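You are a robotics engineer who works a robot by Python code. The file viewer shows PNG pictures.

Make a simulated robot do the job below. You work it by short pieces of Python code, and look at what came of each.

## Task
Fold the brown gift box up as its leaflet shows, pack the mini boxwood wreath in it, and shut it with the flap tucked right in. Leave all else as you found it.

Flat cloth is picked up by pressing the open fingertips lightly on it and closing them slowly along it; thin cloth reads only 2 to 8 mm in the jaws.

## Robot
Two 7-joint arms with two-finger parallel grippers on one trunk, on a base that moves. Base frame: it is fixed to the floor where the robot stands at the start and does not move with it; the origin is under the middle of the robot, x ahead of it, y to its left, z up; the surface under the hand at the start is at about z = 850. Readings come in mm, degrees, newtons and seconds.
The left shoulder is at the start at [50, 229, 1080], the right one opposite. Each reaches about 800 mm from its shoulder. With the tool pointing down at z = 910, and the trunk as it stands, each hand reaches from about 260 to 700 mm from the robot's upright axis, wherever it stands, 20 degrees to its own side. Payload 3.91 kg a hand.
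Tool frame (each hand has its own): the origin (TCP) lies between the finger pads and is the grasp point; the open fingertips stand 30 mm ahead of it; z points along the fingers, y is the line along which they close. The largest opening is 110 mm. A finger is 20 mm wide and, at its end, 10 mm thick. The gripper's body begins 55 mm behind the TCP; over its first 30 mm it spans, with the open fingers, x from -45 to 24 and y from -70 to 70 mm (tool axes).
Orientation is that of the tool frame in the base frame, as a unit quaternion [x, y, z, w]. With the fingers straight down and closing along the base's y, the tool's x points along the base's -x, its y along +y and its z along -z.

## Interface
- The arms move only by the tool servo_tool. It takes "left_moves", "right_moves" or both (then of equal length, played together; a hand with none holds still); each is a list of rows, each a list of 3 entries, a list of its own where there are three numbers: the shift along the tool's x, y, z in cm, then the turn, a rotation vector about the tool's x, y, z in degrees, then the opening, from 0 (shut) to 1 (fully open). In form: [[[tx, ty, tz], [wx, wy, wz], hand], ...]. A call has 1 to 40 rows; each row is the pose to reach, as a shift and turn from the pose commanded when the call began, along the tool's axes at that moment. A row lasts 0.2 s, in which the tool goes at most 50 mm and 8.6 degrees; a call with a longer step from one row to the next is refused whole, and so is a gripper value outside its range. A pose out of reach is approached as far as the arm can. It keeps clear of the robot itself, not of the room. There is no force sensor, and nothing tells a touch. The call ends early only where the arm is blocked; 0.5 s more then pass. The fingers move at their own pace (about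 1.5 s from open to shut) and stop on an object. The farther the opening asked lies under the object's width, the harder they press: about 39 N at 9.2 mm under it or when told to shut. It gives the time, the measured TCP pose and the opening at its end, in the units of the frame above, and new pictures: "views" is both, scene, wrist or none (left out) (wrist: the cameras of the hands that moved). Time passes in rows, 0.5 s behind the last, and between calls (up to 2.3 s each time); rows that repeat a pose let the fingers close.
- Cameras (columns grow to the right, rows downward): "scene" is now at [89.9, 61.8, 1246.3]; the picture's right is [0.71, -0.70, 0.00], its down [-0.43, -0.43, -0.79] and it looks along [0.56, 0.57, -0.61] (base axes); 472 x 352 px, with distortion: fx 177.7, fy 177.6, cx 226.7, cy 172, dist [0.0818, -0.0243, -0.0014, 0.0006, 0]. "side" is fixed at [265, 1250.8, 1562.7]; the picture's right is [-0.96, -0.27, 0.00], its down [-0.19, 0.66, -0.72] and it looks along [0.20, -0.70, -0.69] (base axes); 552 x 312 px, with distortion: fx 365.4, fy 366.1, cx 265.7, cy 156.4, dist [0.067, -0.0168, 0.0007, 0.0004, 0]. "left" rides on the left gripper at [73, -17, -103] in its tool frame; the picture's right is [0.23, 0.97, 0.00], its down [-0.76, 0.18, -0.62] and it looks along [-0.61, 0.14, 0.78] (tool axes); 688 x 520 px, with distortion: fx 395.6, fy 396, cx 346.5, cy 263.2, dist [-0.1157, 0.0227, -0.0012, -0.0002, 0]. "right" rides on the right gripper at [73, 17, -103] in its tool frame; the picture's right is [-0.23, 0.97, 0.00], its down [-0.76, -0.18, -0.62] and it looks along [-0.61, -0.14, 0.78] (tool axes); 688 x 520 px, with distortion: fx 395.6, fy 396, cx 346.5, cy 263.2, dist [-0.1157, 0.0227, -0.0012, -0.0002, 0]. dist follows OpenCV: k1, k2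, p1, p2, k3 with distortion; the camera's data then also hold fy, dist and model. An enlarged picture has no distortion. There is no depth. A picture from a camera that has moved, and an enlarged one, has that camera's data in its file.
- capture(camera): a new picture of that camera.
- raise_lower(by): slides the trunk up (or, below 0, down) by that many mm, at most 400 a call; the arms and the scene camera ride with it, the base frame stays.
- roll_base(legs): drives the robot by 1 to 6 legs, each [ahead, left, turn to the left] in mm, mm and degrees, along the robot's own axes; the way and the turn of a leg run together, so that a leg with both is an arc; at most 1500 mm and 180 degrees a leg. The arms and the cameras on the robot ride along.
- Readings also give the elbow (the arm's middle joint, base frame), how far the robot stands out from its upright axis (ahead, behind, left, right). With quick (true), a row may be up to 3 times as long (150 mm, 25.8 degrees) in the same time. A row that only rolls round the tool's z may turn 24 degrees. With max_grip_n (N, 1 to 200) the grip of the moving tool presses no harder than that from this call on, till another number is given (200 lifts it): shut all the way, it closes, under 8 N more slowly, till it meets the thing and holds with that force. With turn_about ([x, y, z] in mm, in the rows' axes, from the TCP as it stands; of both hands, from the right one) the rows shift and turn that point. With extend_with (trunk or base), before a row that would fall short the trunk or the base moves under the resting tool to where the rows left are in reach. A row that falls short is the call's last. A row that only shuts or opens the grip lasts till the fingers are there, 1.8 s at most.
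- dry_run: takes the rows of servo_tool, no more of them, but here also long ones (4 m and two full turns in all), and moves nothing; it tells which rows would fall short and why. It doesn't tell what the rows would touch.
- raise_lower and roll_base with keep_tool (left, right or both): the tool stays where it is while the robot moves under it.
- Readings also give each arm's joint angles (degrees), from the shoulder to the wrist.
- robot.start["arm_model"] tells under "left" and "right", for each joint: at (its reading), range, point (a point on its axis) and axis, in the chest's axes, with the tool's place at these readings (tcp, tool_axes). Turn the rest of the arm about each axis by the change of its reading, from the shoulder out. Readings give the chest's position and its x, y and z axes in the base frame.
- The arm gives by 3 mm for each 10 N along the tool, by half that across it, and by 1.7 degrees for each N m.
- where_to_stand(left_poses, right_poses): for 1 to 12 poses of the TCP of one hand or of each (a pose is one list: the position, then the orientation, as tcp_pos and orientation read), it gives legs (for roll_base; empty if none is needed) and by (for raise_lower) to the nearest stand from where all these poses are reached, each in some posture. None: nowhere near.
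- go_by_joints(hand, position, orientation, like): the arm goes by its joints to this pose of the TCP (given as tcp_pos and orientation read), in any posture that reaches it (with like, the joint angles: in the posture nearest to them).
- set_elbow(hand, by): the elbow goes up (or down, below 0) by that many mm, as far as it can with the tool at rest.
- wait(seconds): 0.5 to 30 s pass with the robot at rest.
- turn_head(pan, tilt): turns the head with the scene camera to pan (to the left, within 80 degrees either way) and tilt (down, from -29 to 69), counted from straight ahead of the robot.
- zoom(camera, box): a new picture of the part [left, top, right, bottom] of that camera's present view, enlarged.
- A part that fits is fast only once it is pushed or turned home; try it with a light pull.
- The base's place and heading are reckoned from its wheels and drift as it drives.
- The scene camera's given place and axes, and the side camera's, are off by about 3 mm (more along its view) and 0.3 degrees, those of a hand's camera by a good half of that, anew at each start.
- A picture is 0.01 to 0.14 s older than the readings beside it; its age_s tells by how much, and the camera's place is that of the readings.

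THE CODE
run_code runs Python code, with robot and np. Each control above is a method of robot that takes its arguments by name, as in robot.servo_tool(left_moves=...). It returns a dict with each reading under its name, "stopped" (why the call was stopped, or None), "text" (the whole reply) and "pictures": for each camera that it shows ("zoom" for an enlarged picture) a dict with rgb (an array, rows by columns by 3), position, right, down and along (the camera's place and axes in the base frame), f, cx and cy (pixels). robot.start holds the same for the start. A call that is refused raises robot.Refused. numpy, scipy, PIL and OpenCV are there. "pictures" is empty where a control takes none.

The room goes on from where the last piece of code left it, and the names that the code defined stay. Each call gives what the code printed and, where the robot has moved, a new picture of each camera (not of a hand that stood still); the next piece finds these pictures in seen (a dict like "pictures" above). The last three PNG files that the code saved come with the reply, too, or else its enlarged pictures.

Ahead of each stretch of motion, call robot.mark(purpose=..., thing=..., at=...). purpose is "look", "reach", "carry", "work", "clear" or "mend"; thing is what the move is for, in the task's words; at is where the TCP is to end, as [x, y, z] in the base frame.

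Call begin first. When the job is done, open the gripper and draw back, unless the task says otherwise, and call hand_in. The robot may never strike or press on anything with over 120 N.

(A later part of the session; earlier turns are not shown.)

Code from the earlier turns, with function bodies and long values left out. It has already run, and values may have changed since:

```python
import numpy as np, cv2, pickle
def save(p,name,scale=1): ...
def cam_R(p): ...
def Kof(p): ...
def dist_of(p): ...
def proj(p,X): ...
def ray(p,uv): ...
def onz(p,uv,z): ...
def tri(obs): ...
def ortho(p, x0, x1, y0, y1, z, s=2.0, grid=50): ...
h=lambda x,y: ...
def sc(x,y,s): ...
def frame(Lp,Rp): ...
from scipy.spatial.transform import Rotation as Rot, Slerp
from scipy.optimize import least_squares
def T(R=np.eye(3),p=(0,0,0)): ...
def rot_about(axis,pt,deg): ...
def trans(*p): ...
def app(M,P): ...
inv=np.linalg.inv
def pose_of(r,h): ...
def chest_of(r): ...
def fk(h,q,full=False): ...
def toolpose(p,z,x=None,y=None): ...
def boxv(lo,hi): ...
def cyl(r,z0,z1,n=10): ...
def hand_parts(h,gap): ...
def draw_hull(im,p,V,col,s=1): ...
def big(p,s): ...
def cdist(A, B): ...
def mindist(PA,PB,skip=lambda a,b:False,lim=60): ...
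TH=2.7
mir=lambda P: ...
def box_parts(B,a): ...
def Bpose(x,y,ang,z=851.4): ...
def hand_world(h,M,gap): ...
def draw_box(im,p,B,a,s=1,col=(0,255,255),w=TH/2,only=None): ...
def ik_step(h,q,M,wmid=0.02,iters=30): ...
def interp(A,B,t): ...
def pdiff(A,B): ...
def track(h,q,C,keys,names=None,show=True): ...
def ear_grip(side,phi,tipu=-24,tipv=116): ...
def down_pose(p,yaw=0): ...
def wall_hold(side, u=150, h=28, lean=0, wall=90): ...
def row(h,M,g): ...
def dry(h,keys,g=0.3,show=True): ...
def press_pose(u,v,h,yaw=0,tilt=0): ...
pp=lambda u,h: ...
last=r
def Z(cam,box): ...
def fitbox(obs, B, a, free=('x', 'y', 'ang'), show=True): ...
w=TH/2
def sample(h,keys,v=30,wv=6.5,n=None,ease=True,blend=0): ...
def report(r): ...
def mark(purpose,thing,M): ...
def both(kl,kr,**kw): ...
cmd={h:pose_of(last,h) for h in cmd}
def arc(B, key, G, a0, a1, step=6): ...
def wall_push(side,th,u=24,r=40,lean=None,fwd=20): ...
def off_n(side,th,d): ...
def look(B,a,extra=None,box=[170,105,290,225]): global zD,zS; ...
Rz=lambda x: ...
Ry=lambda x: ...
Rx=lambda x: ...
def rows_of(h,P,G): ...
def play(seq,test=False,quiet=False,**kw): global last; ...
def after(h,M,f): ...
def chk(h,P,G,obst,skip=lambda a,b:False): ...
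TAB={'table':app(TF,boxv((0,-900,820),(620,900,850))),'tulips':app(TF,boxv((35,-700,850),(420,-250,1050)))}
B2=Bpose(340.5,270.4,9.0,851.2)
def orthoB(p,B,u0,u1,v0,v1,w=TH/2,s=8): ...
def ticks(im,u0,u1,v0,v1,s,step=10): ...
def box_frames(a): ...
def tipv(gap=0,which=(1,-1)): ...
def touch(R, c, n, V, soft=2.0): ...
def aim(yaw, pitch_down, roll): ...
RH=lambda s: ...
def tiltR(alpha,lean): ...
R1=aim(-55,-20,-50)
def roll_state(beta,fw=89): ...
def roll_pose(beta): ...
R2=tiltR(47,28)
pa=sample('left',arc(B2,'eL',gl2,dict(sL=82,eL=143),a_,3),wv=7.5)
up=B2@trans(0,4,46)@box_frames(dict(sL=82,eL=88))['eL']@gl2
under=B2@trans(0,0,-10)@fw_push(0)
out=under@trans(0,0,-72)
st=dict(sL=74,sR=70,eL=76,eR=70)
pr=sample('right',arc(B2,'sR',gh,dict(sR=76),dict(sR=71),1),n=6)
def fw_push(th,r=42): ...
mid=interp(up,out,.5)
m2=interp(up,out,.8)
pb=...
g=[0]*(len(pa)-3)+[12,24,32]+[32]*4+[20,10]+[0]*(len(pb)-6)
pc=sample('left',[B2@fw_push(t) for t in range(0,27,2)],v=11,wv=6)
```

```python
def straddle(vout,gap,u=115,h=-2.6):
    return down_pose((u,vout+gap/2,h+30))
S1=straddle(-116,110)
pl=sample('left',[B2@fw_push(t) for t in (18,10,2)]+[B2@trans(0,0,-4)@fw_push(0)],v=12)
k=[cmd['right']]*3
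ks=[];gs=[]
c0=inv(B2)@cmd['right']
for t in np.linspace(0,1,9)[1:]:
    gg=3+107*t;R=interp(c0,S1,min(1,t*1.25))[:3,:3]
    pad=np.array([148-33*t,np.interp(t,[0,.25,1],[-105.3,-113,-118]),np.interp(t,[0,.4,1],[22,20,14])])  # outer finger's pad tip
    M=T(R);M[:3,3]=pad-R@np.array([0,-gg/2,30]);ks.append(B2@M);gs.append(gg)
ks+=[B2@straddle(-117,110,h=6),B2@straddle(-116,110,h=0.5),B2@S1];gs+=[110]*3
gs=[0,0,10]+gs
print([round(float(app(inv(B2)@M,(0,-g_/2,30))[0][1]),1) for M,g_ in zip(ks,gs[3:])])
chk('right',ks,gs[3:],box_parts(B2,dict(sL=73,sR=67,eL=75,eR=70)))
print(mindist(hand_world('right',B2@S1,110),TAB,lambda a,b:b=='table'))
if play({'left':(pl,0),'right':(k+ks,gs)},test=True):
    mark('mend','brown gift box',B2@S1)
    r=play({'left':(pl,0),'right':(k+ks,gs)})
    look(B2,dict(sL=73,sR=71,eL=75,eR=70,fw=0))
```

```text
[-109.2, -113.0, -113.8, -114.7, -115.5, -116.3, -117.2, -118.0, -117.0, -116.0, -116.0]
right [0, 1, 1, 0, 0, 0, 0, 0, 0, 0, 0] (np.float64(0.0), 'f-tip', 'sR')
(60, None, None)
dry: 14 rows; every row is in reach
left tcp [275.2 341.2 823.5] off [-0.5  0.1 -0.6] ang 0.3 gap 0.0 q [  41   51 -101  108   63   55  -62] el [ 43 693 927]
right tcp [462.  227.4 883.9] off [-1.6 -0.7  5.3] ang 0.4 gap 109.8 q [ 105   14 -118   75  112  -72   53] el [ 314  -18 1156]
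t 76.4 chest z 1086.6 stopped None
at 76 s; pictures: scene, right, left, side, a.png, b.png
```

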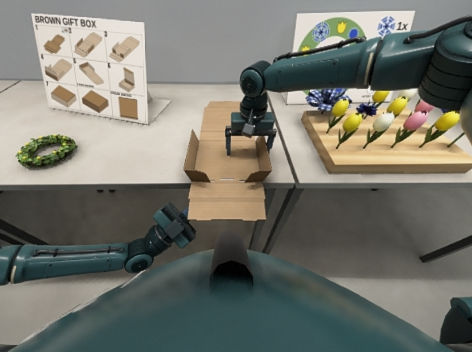

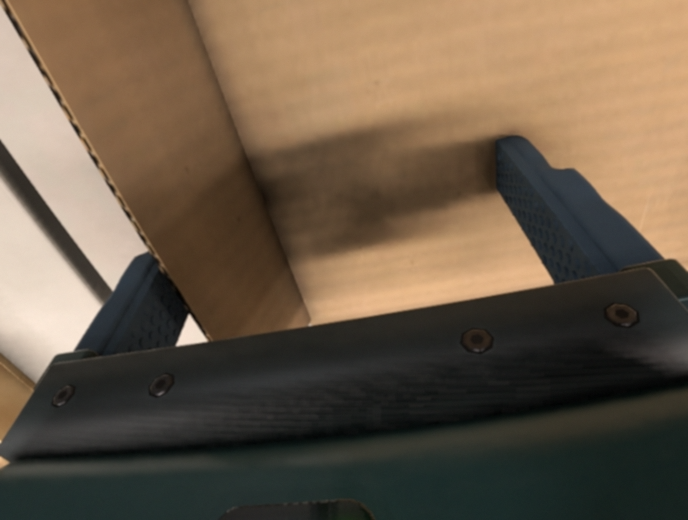

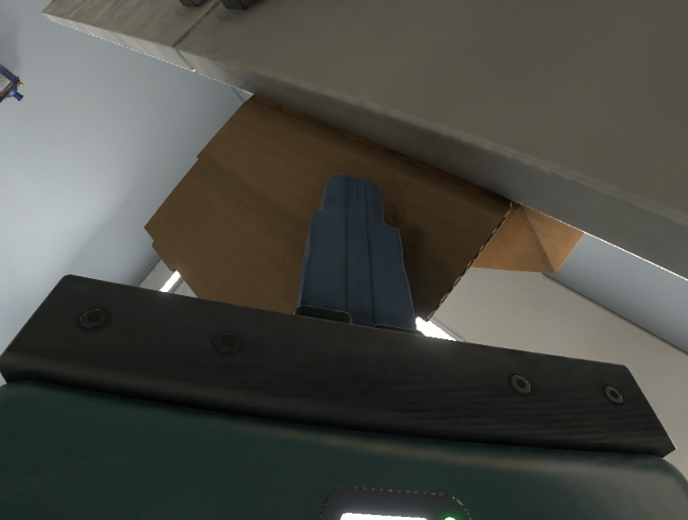

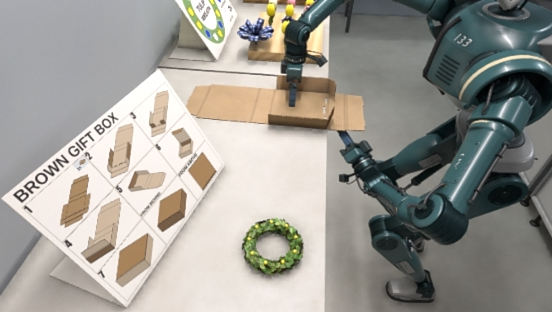

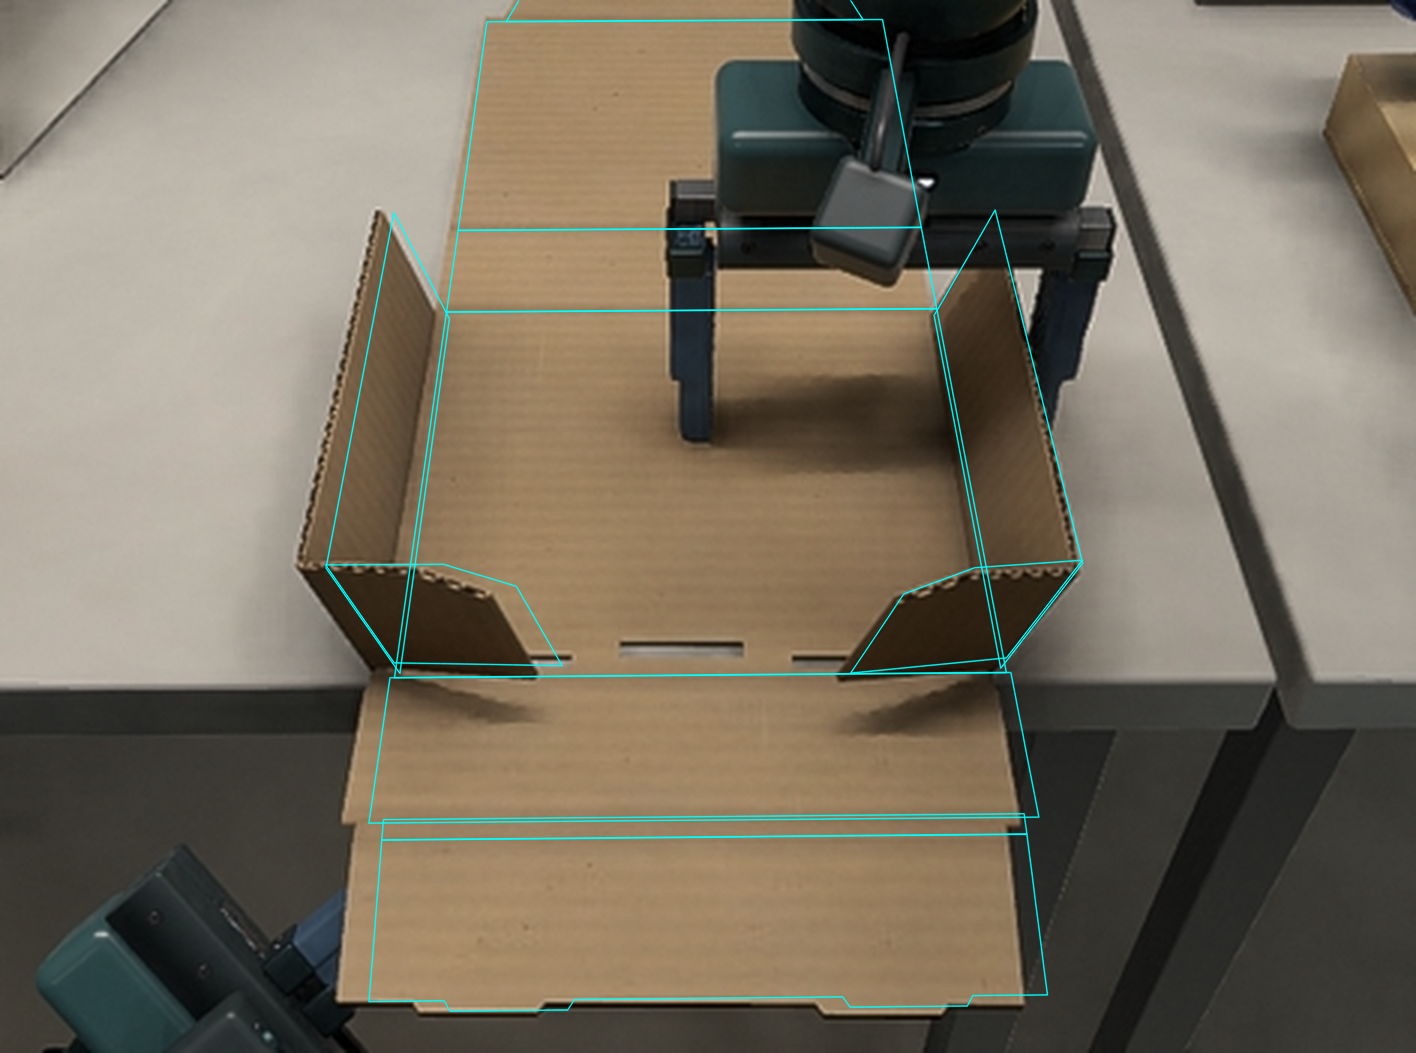

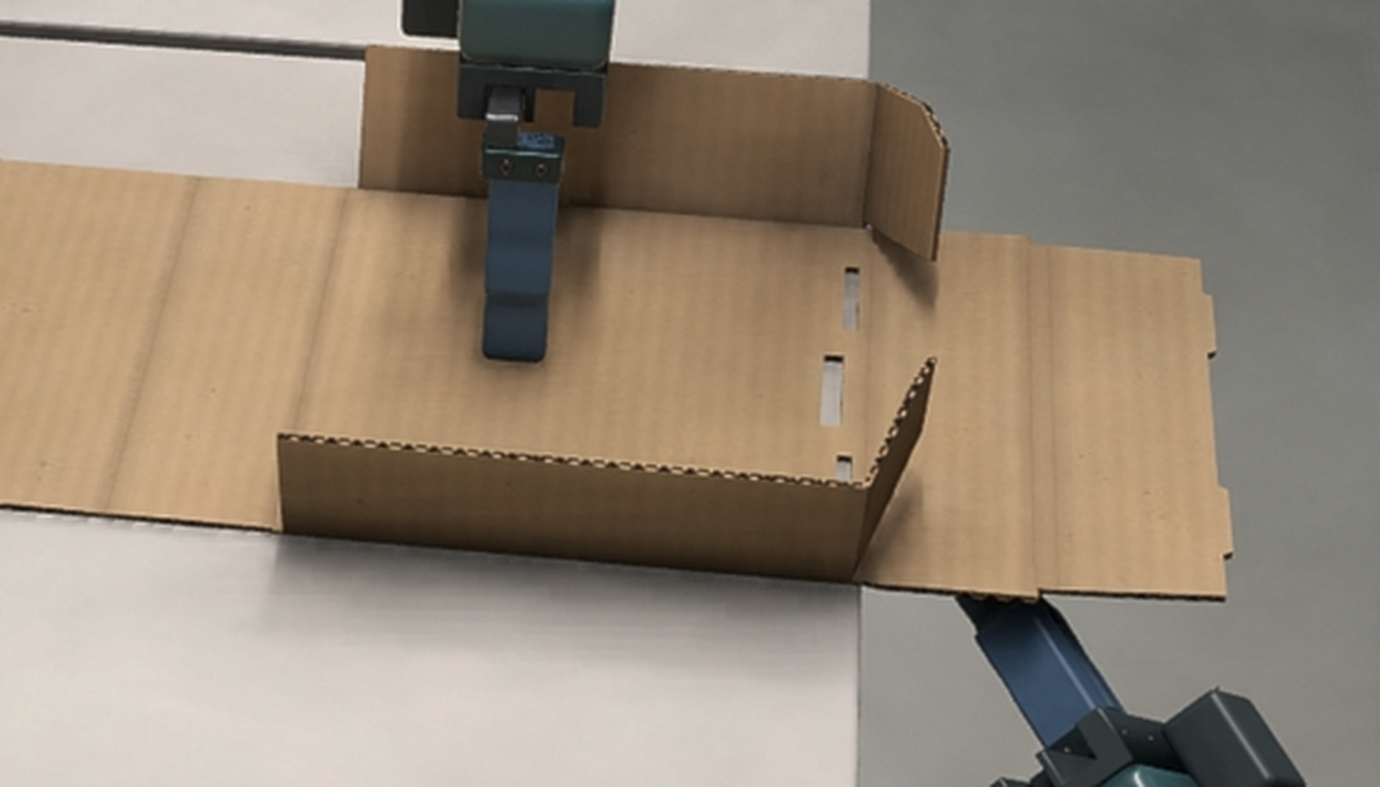

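```python
o2=[(zS,sc(*uv,3),k,X) for uv,k,X in [((336,999),'iw',(-110.4,90.5,w)),((1024,1001),'iw',(-110.4,-90.5,w)),((485,16),'lid',(409,96.5,w)),((377,211),'sL',(180,147.3,0)),((302,565),'sL',(3,147.3,0)),((1078,570),'sR',(3,-147.3,0)),((900,597),'eR',(-56.2,-136.8,0)),((838,678),'eR',(-56.2,-99.5,0)),((490,596),'eL',(-56.2,136.8,0)),((536,676),'eL',(-56.2,99.5,0)),((620,641),'base',(14.2,19,w)),((742,641),'base',(14.2,-19,w))]]
Bf,a3=fitbox(o2,B2,dict(sL=73,sR=70,eR=70,eL=75),('x','y','ang','sL','sR','eR','eL'))
B3=Bf.copy();B3[:2,3]-=(0.3,0.3)
def fw_push(th,r=42):
    t=np.clip(th/88,0,1)
    R=interp(T(R1),T(R2),0.88*t**1.7)[:3,:3]
    F=box_frames(dict(fw=th))['fw'];c=app(F,(-r,np.interp(t,[0,1],[58,42]),-TH/2))[0]
    return touch(R,c,-F[:3,2],tipv())
pc=sample('left',[B3@fw_push(t) for t in range(2,87,2)],v=10,wv=6)
RHW=hand_world('right',cmd['right'],110)
chk('left',pc,0,RHW)
print([mindist({k:v for k,v in hand_world('left',fw_push(th),0).items() if 'tip' not in k},box_parts(np.eye(4),dict(sL=74,sR=70,eL=75,eR=70,fw=th)))[0] for th in (0,20,45,60,68,75,82,88)])
if play({'left':(pc,0)},test=True):
    mark('work','brown gift box',pc[-1])
    r=play({'left':(pc,0)})
    look(B3,dict(sL=72,sR=71,eL=86,eR=86,fw=86))
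```

```text
{'x': 339.2, 'y': 276.4, 'ang': 8.3, 'sL': 72.9, 'sR': 67.1, 'eR': 68.5, 'eL': 72.4} res mm [1.2 1.2 2.1 1.  0.3 0.4 0.5 0.7 0.4 0.2 0.5 0.5]
left [60, 60, 60, 60, 60, 60, 60, 60, 60, 60, 60, 60, 60] (60, None, None)
[np.float64(2.8), np.float64(4.2), np.float64(4.5), np.float64(4.9), np.float64(5.4), np.float64(6.2), np.float64(5.0), np.float64(1.9)]
dry: 13 rows; every row is in reach
left tcp [295.9 321.5 901.6] off [-3.9  0.5 -3.5] ang 0.7 gap 0.0 q [ 11  25 -32 142  23 -73 -48] el [ -3 582 809]
right tcp [466.  226.3 886.9] off [ 2.4 -1.8  8.3] ang 1.5 gap 109.5 q [ 106   15 -117   75  112  -72   53] el [ 308  -22 1157]
t 80.5 chest z 1084.3 stopped None
at 81 s; pictures: scene, right, left, side, a.png, b.png
```

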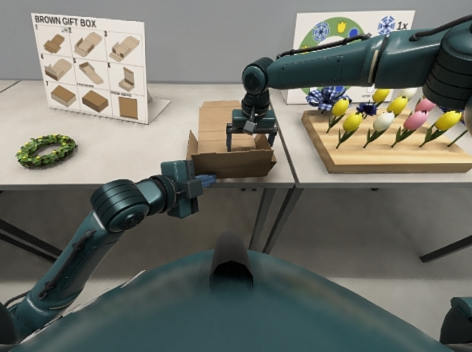

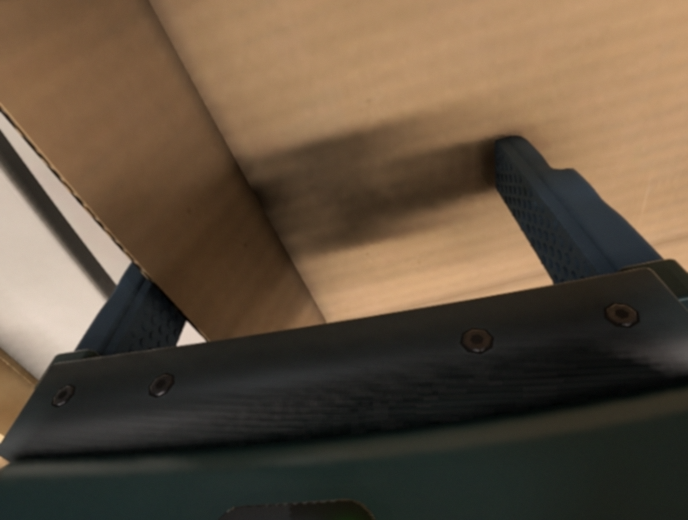

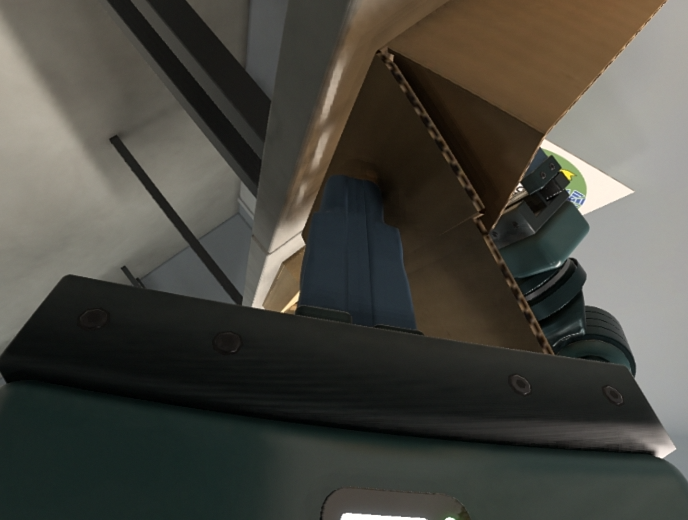

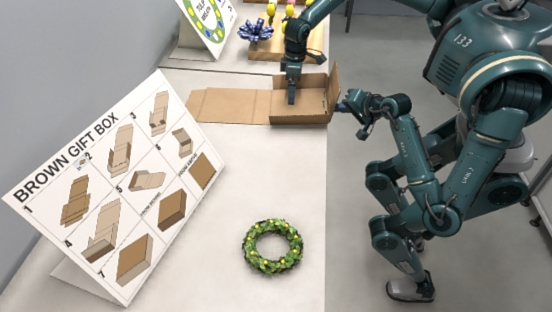

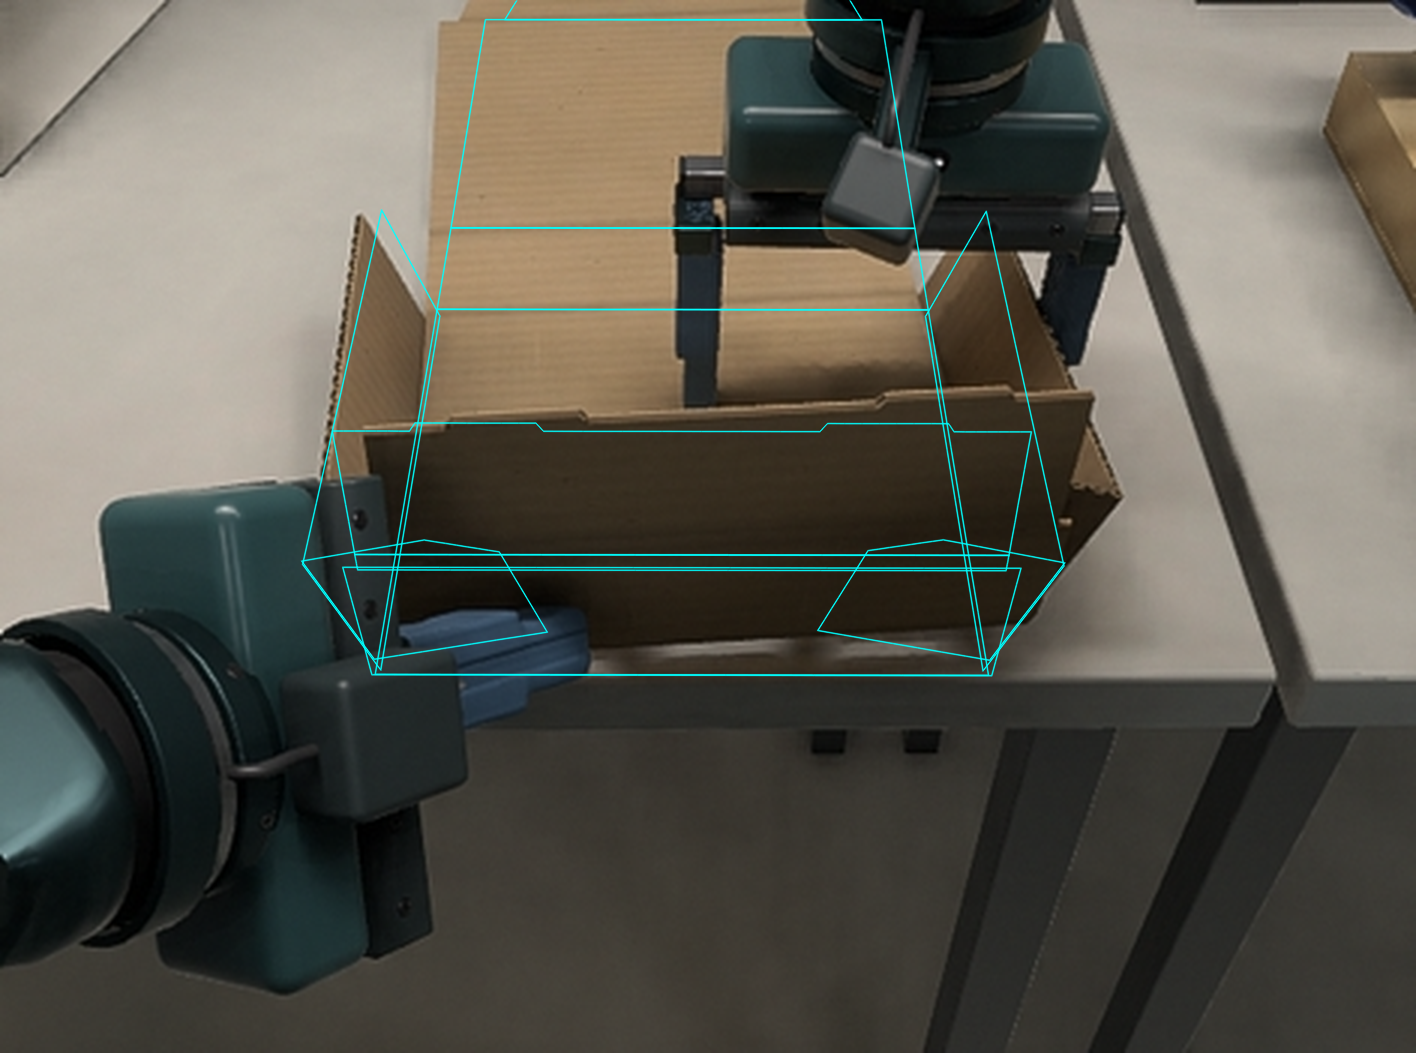

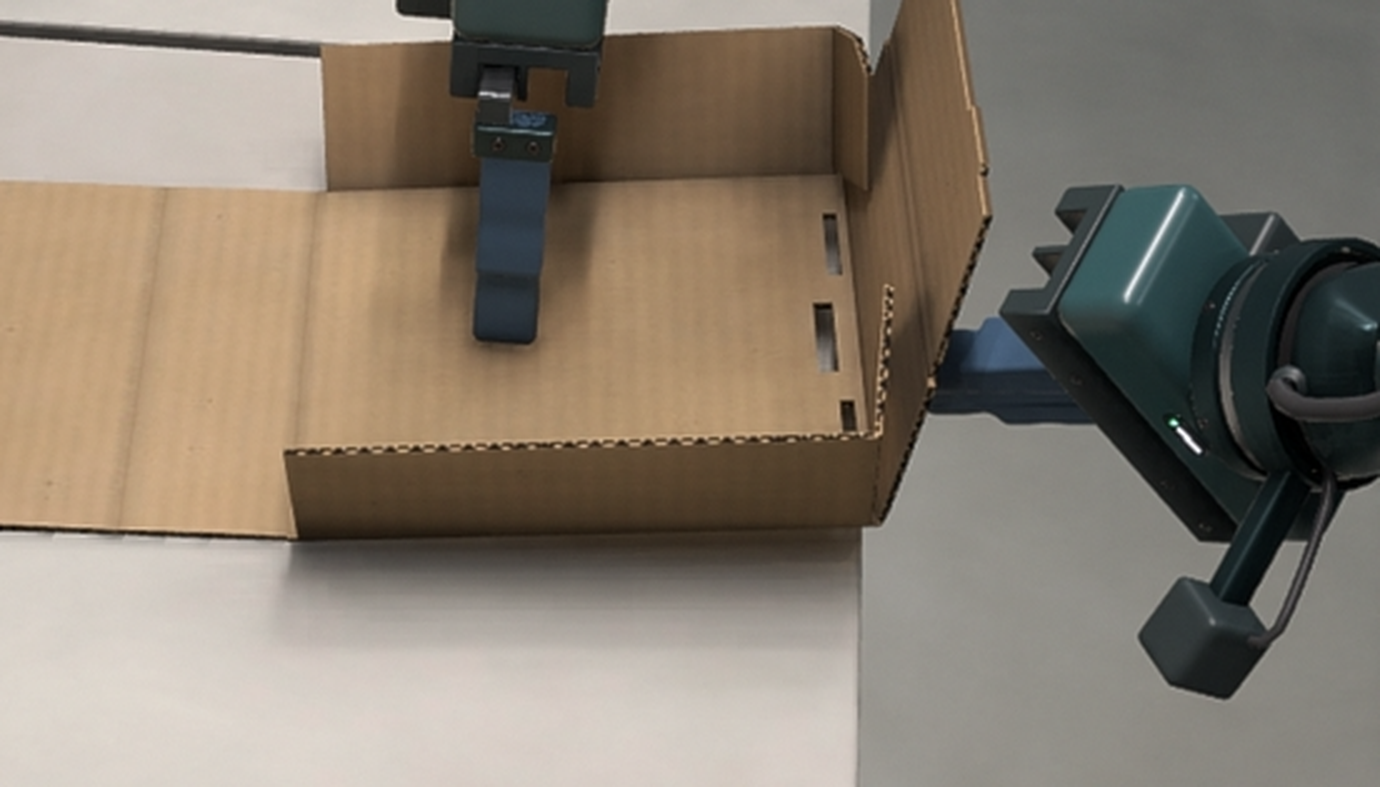

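```python
def fitbox(obs,B,a,free=('x','y','ang'),show=True,prior=None):
    base=dict(x=B[0,3],y=B[1,3],z=B[2,3],ang=np.degrees(np.arctan2(B[1,0],B[0,0])),pitch=0.,roll=0.);base.update(a)
    def mk(x):
        d=dict(base);d.update(zip(free,x))
        # pitch: front rises about the rear crease
        return Bpose(d['x'],d['y'],d['ang'],d['z'])@rot_about((0,1,0),(183,0,0),d['pitch'])@Rx(d['roll']),d
    def res(x):
        Bm,d=mk(x);F=box_frames(d);out=[]
        for p,uv,k,X in obs:
            W=app(Bm@F[k],X);dep=(W[0]-p['position'])@np.array(p['along'])
            out+=list((proj(p,W)[0]-uv)*dep/p['f'])
        return np.array(out)
    s=least_squares(res,[base.get(k,0.) for k in free]);Bm,d=mk(s.x)
    if show: print({k:round(float(d[k]),1) for k in free},'res mm',np.round(np.linalg.norm(s.fun.reshape(-1,2),axis=1),1))
    return Bm,{k:v for k,v in d.items() if k not in('x','y','z','ang','pitch','roll')}
# calibrate the side camera to the present frame with the earlier, known state
def OB(p,s,L): return [(p,sc(*uv,s),k,X) for uv,k,X in L]
zD_now=zD;zS_now=zS
cal=OB(zD,2.5,[((279,436),'sL',(180,147.3,0)),((866,486),'sL',(3,147.3,0)),((368,46),'sR',(180,-147.3,0)),((876,84),'sR',(3,-147.3,0)),((1226,597),'iw',(-110.4,90.5,w)),((1200,259),'iw',(-110.4,-90.5,w)),((932,358),'eL',(-56.2,136.8,0)),((936,260),'eR',(-56.2,-99.5,0)),((197,178),'bk',(237,-96,w))])
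def side_fix(p,x):
    q=dict(p);Rm=Rot.from_rotvec(x[3:]/1000).as_matrix()
    q['position']=np.array(p['position'])+x[:3]
    for k in ('right','down','along'): q[k]=Rm@np.array(p[k])
    return q
F_=box_frames(a3)
s_=least_squares(lambda x:np.r_[np.concatenate([proj(side_fix(p,x),app(B3@F_[k],X))[0]-uv for p,uv,k,X in cal]),x[:3]/8,x[3:]/8],np.zeros(6));SFIX=s_.x;print(SFIX.round(1),np.abs(s_.fun[:-6]).max())
def look(B,a,box=[170,105,290,225],sbox=[245,62,375,142]):
    global zS,zD
    zS=Z('scene',box);im=big(zS,3);draw_box(im,zS,B,a,3);save(im,'a.png')
    zD=side_fix(Z('side',sbox),SFIX);im=big(zD,2.5);draw_box(im,zD,B,a,2.5);save(im,'b.png')
zD=side_fix(zD,SFIX)
ob_=OB(zS,3,[((359,214),'sL',(180,147.3,0)),((1120,494),'sR',(3,-147.3,0)),((365,430),'iw',(-110.4,90.5,0)),((1093,395),'iw',(-110.4,-90.5,0)),((439,22),'lid',(409,96.5,w))])+OB(zD,2.5,[((285,452),'sL',(180,147.3,0)),((879,436),'sL',(3,147.3,0)),((321,44),'sR',(180,-147.3,0)),((836,27),'sR',(3,-147.3,0)),((989,217),'iw',(-110.4,90.5,0)),((889,285),'eL',(-56.2,136.8,0)),((868,189),'eR',(-56.2,-99.5,0)),((878,524),'fw',(0,97,0)),((932,383),'fw',(-54,97,0))])
B4,a4=fitbox(ob_,B3,dict(sL=72,sR=68,eL=80,eR=80,fw=70,bk=0,st=0),('x','y','ang','pitch','roll','sL','sR','eL','eR','fw','bk','st'))
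look(B4,a4)
print('left tip in box',app(inv(B4)@pose_of(last,'left'),(0,0,30)).round(1),'right inner pad',app(inv(B4)@pose_of(last,'right'),[(0,60,30),(0,-55,30)]).round(1))
```

```text
[-5.4  1.8  1.6  3.6 -4.   7.1] 1.5445649977632456
{'x': 343.8, 'y': 265.5, 'ang': 12.8, 'pitch': 4.7, 'roll': 0.1, 'sL': 68.2, 'sR': 64.4, 'eL': 83.8, 'eR': 83.0, 'fw': 75.7, 'bk': 5.0, 'st': -0.3} res mm [1.  0.4 0.7 0.7 0.6 0.8 0.4 1.6 0.6 0.5 0.2 0.2 0.8 0.4]
left tip in box [[-18.3  46.6  19.1]] right inner pad [[ 115.3   -5.     1.4]
 [ 106.4 -119.6   -1.3]]
at 81 s; pictures: a.png, b.png
```

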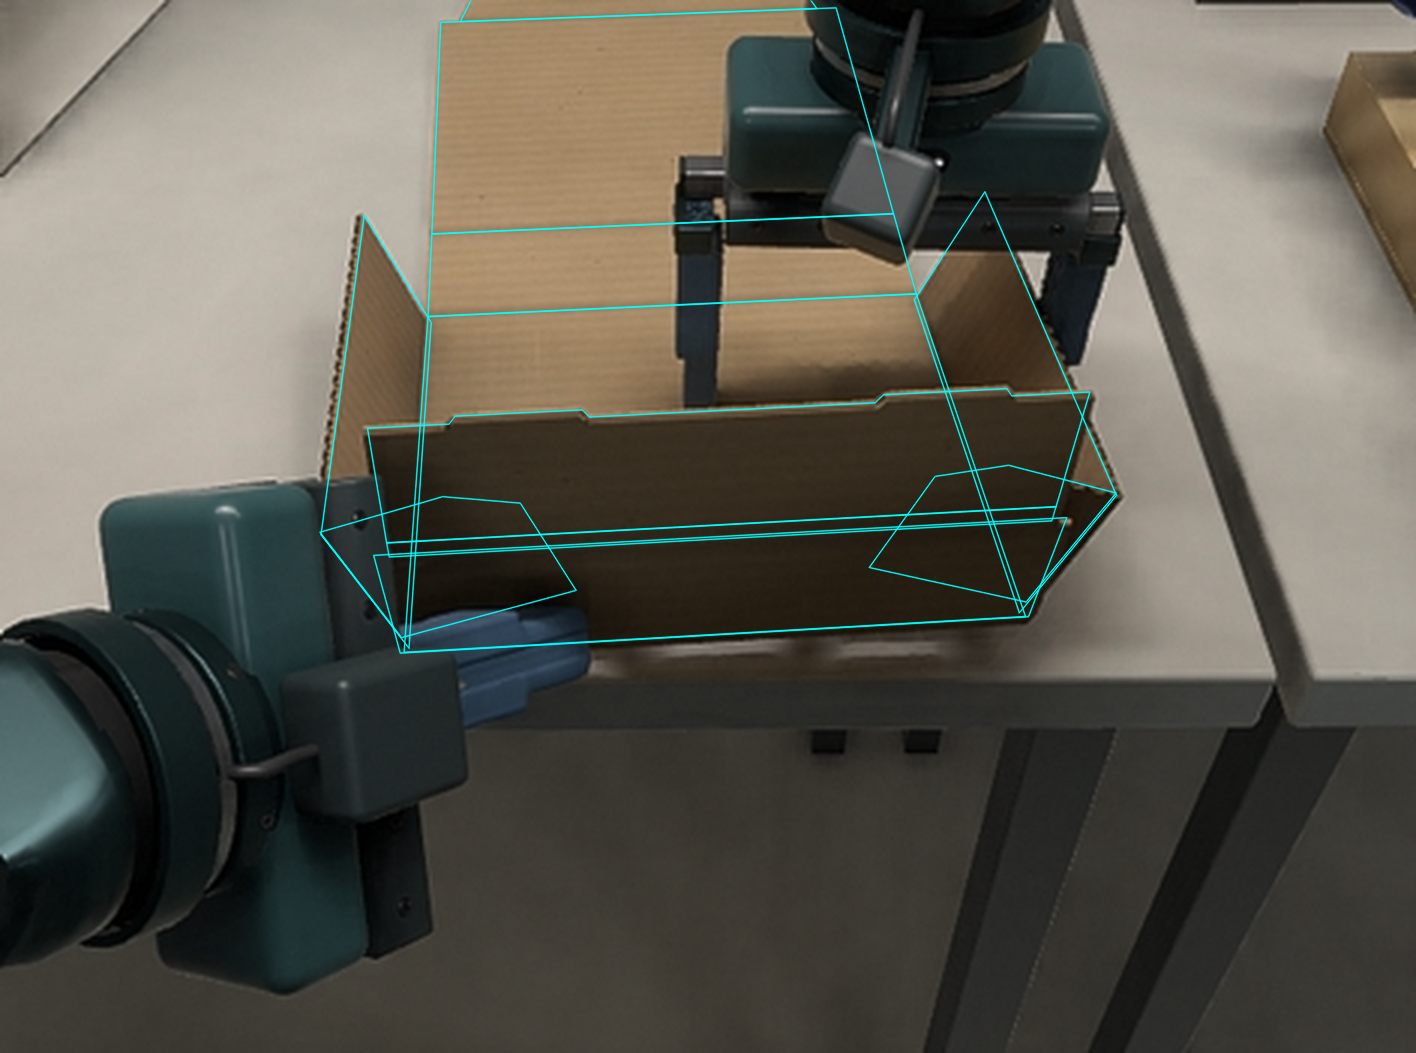

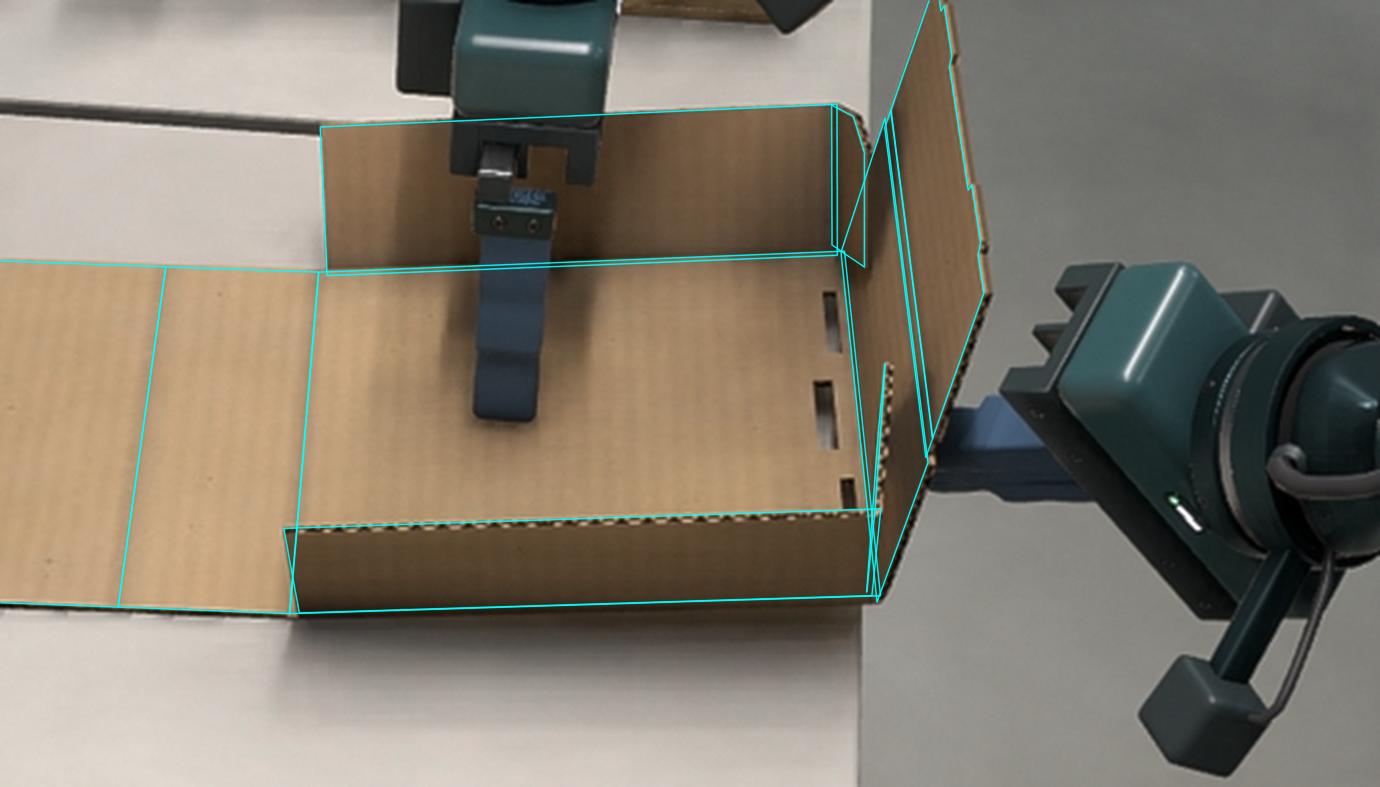

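```python
B5=Bpose(343.5,265.3,12.8,851.2)
Rn=(inv(B5)@cmd['left'])[:3,:3]
def fw_touch(th,r,R,v=41):
    F=box_frames(dict(fw=th))['fw'];return touch(R,app(F,(-r,v,-TH/2))[0],-F[:3,2],tipv())
t1=fw_touch(60,48,Rn);print((inv(B5)@cmd['left'])[:3,3].round(1),t1[:3,3].round(1),Rn.round(2))
print(mindist({k:v for k,v in hand_world('left',t1,0).items() if 'tip' not in k},box_parts(np.eye(4),dict(fw=60))))
for f in (0.846,0.7,0.6,0.5):
    R=(inv(B5)@B3)[:3,:3]@interp(T(R1),T(R2),f)[:3,:3]
    print(f,[mindist({k:v for k,v in hand_world('left',fw_touch(th,48,R),0).items() if 'tip' not in k},box_parts(np.eye(4),dict(fw=th)))[0] for th in (60,66,72,80,88)])
```

```text
[-30.3  64.   53.9] [-51.2  51.2  48.8] [[ 0.46  0.65  0.61]
 [ 0.78  0.04 -0.63]
 [-0.44  0.76 -0.48]]
(np.float64(0.5), 'f+base', 'iw')
0.846 [np.float64(0.5), np.float64(2.1), np.float64(3.6), np.float64(5.6), np.float64(8.0)]
0.7 [np.float64(1.7), np.float64(3.1), np.float64(4.3), np.float64(6.0), np.float64(8.2)]
0.6 [np.float64(2.6), np.float64(3.7), np.float64(4.8), np.float64(6.3), np.float64(8.1)]
0.5 [np.float64(3.4), np.float64(4.3), np.float64(5.2), np.float64(6.6), np.float64(8.0)]
at 81 s; pictures: none, as the robot has not moved
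```

```python
t1=fw_touch(64,48,Rn,53);print(t1[:3,3].round(1))
pl=sample('left',[B5@t1],v=6)
rt=trans(0,0,-2)@cmd['right']
pr=sample('right',[rt],n=len(pl))
mark('mend','brown gift box',pl[-1])
r=play({'left':(pl,0),'right':(pr,110)})
look(B5,dict(sL=68,sR=64,eL=80,eR=80,fw=64))
```

```text
[-48.8  62.8  51.3]
left tcp [284.5 314.9 900. ] off [ 2.5 -0.8 -2.5] ang 0.3 gap 0.0 q [  9  25 -33 144  20 -72 -47] el [-16 579 807]
right tcp [464.6 229.1 881.7] off [1.  1.  5.1] ang 1.0 gap 109.8 q [ 105   14 -118   75  112  -71   53] el [ 313  -20 1160]
t 81.8 chest z 1084.3 stopped None
at 82 s; pictures: scene, right, left, side, a.png, b.png
```

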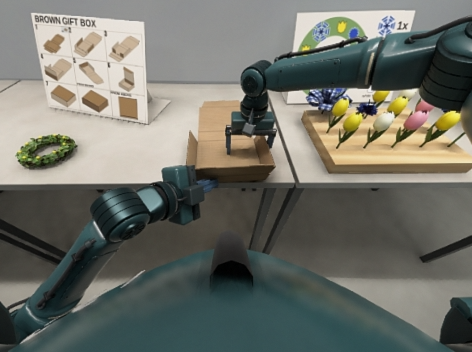

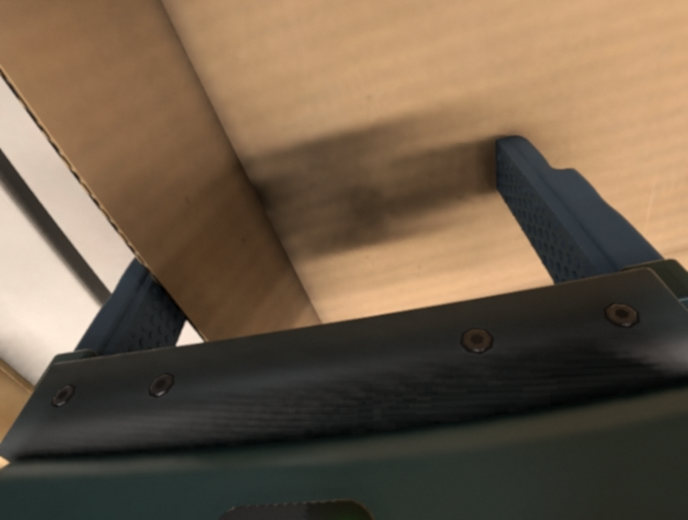

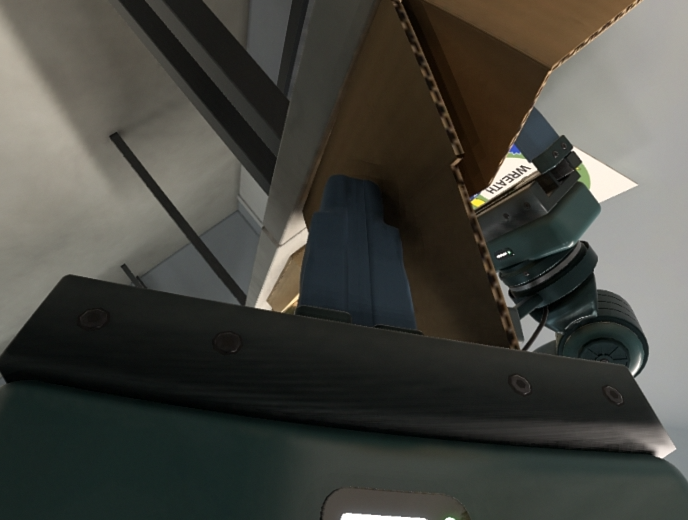

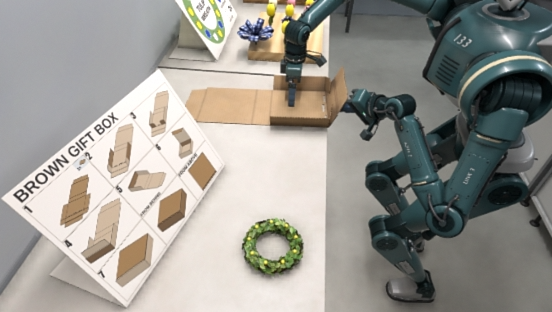

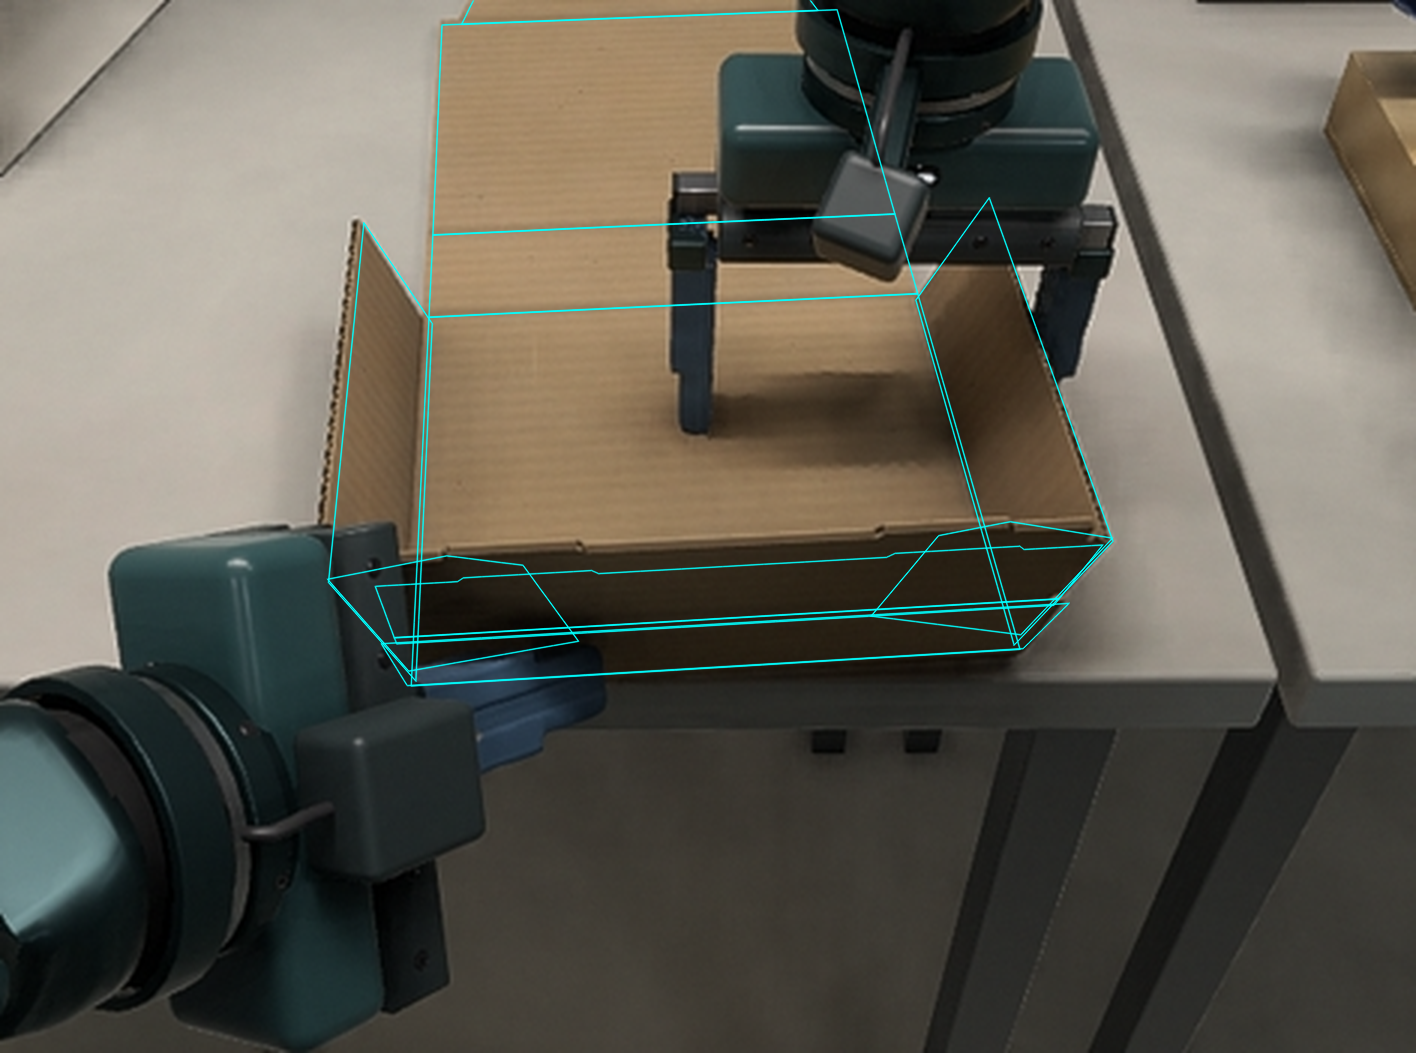

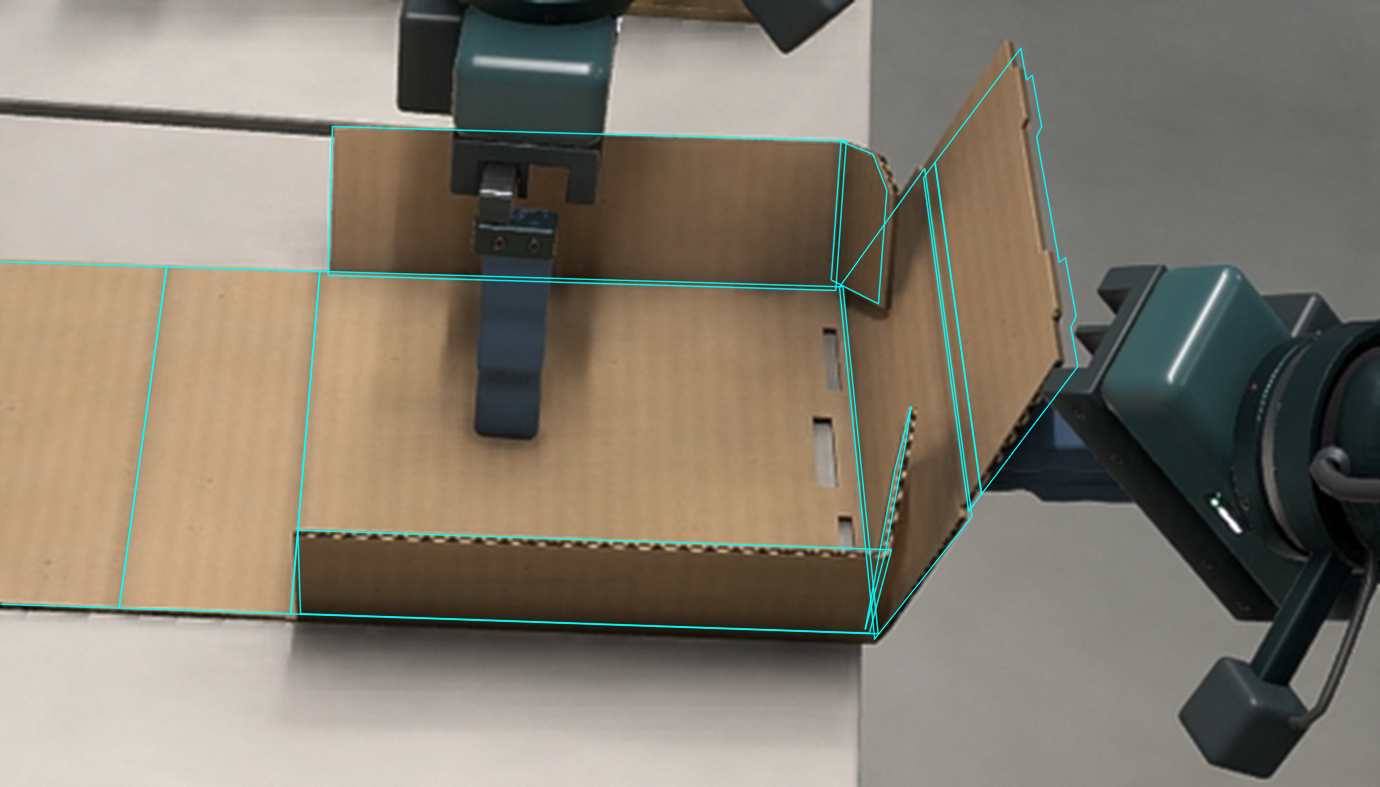

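```python
ob_=OB(zS,3,[((356,220),'sL',(180,147.3,0)),((1110,540),'sR',(3,-147.3,0)),((1093,522),'iw',(-110.4,-90.5,0)),((441,23),'lid',(409,96.5,w))])+OB(zD,2.5,[((298,534),'sL',(180,147.3,0)),((886,553),'sL',(3,147.3,0)),((332,127),'sR',(180,-147.3,0)),((842,141),'sR',(3,-147.3,0)),((1061,361),'iw',(-110.4,90.5,0)),((1008,42),'iw',(-110.4,-90.5,0)),((913,410),'eL',(-56.2,136.8,0)),((886,315),'eR',(-56.2,-99.5,0)),((876,640),'fw',(0,97,0)),((968,513),'fw',(-54,97,0))])
B5f,a5=fitbox(ob_,B5,dict(sL=68,sR=64,eL=80,eR=80,fw=64,st=0),('x','y','ang','sL','sR','eL','eR','fw','st'))
B5=B5f.copy()
print('right pad edges',app(inv(B5)@cmd['right'],[(10,-55,-20),(-10,-55,-20),(0,60,30)]).round(1))
Rn=(inv(B5)@cmd['left'])[:3,:3]
def chain_pose(fw,beta,r2,R,v,ut=None):
    F=box_frames(dict(fw=fw,st=beta*.56,iw=beta*.44))['iw'];c=app(F,(-59.8-r2,v,-TH/2))[0]
    M=touch(R,c,-F[:3,2],tipv(0,(1,)));gap=0
    if ut is not None:
        ue=app(M,[(-10,0,30),(10,0,30)])[:,0].max();gap=max(0,(ue-ut)/R[0,1])
    return M@trans(0,-gap/2,0),gap
Rb=tiltR(42,24)
K=[(63,4,-2,0),(62,6,8,.05),(62,8,14,.1),(66,11,14,.2),(71,15,14,.35),(76,18,14,.5),(81,22,14,.65),(86,25,14,.82),(90,28,14,1)]
PL=[chain_pose(f,b,r2,interp(T(Rn),T(Rb),t)[:3,:3],51-6*t)[0] for f,b,r2,t in K]
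for (f,b,r2,t),M in zip(K,PL):
    print(f,b,M[:3,3].round(1),app(M,(0,0,30)).round(1),mindist({k:v for k,v in hand_world('left',M,0).items() if k!='f+tip'},box_parts(np.eye(4),dict(fw=f,st=b*.56,iw=b*.44))))
print(app(inv(B5)@cmd['left'],(0,0,30)).round(1))
```

```text
{'x': 343.7, 'y': 266.1, 'ang': 12.7, 'sL': 68.1, 'sR': 66.5, 'eL': 80.1, 'eR': 78.2, 'fw': 66.6, 'st': 1.6} res mm [1.4 1.  0.9 0.5 0.8 0.7 0.4 0.8 0.1 0.8 0.5 0.9 0.3 0.9]
right pad edges [[  95.1 -117.7   45.4]
 [ 115.  -119.    45.4]
 [ 112.5   -3.6   -4.6]]
63 4 [-54.1  60.5  60.3] [[-35.8  41.7  45.8]] (np.float64(2.3), 'f+base', 'iw')
62 6 [-58.7  59.9  69.5] [[-40.4  41.4  54.7]] (np.float64(2.5), 'f+base', 'iw')
62 8 [-60.5  59.3  75.9] [[-42.1  41.   60.7]] (np.float64(3.0), 'f+base', 'iw')
66 11 [-55.   57.9  79.8] [[-36.5  40.3  64. ]] (np.float64(4.7), 'f+base', 'iw')
71 15 [-47.7  56.1  83.9] [[-29.2  39.4  67.2]] (np.float64(4.8), 'f-tip', 'iw')
76 18 [-40.7  54.2  87. ] [[-22.1  38.6  69.4]] (np.float64(4.2), 'f-tip', 'iw')
81 22 [-33.   52.4  89.4] [[-14.4  37.8  71. ]] (np.float64(3.5), 'f-tip', 'iw')
86 25 [-25.3  50.3  91. ] [[-6.8 36.8 71.6]] (np.float64(2.8), 'f-tip', 'iw')
90 28 [-18.6  48.   91.8] [[-0.3 35.8 71.4]] (np.float64(2.2), 'f-tip', 'iw')
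[[-30.9  43.1  36.8]]
at 82 s; pictures: none, as the robot has not moved
```

```python
K=[(62,4,-2,0),(61,6,8,.05),(62,8,14,.1),(66,11,14,.2),(71,15,14,.35),(76,18,14,.5),(81,22,14,.65),(85,24,14,.82),(88,27,14,1)]
PL=[B5@chain_pose(f,b,r2,interp(T(Rn),T(Rb),t)[:3,:3],52)[0] for f,b,r2,t in K]
c=cmd['right'];d=[0,0,0,0,0,2,4,6,8,10]
pr=[c@trans(0,x,0) for x in d];gR=[110]+[110-2*x for x in d]
pr+=[pr[-1]]
if play({'left':(PL,0),'right':(pr,gR)},test=True):
    mark('work','brown gift box',PL[-1])
    r=play({'left':(PL,0),'right':(pr,gR)})
    look(B5,dict(sL=68,sR=88,eL=90,eR=90,fw=89,st=15,iw=12))
```

```text
dry: 11 rows; left hand would fall short: row 1, 2, 3, 4, 5 (row 1: joint 4 at its end (1 is at the shoulder); short by 10.0 mm and 0.0 degrees; another posture of the arm reaches the last pose; with extend_with the robot looks for a place from which the rows are in reach)
at 82 s; pictures: scene, side
```

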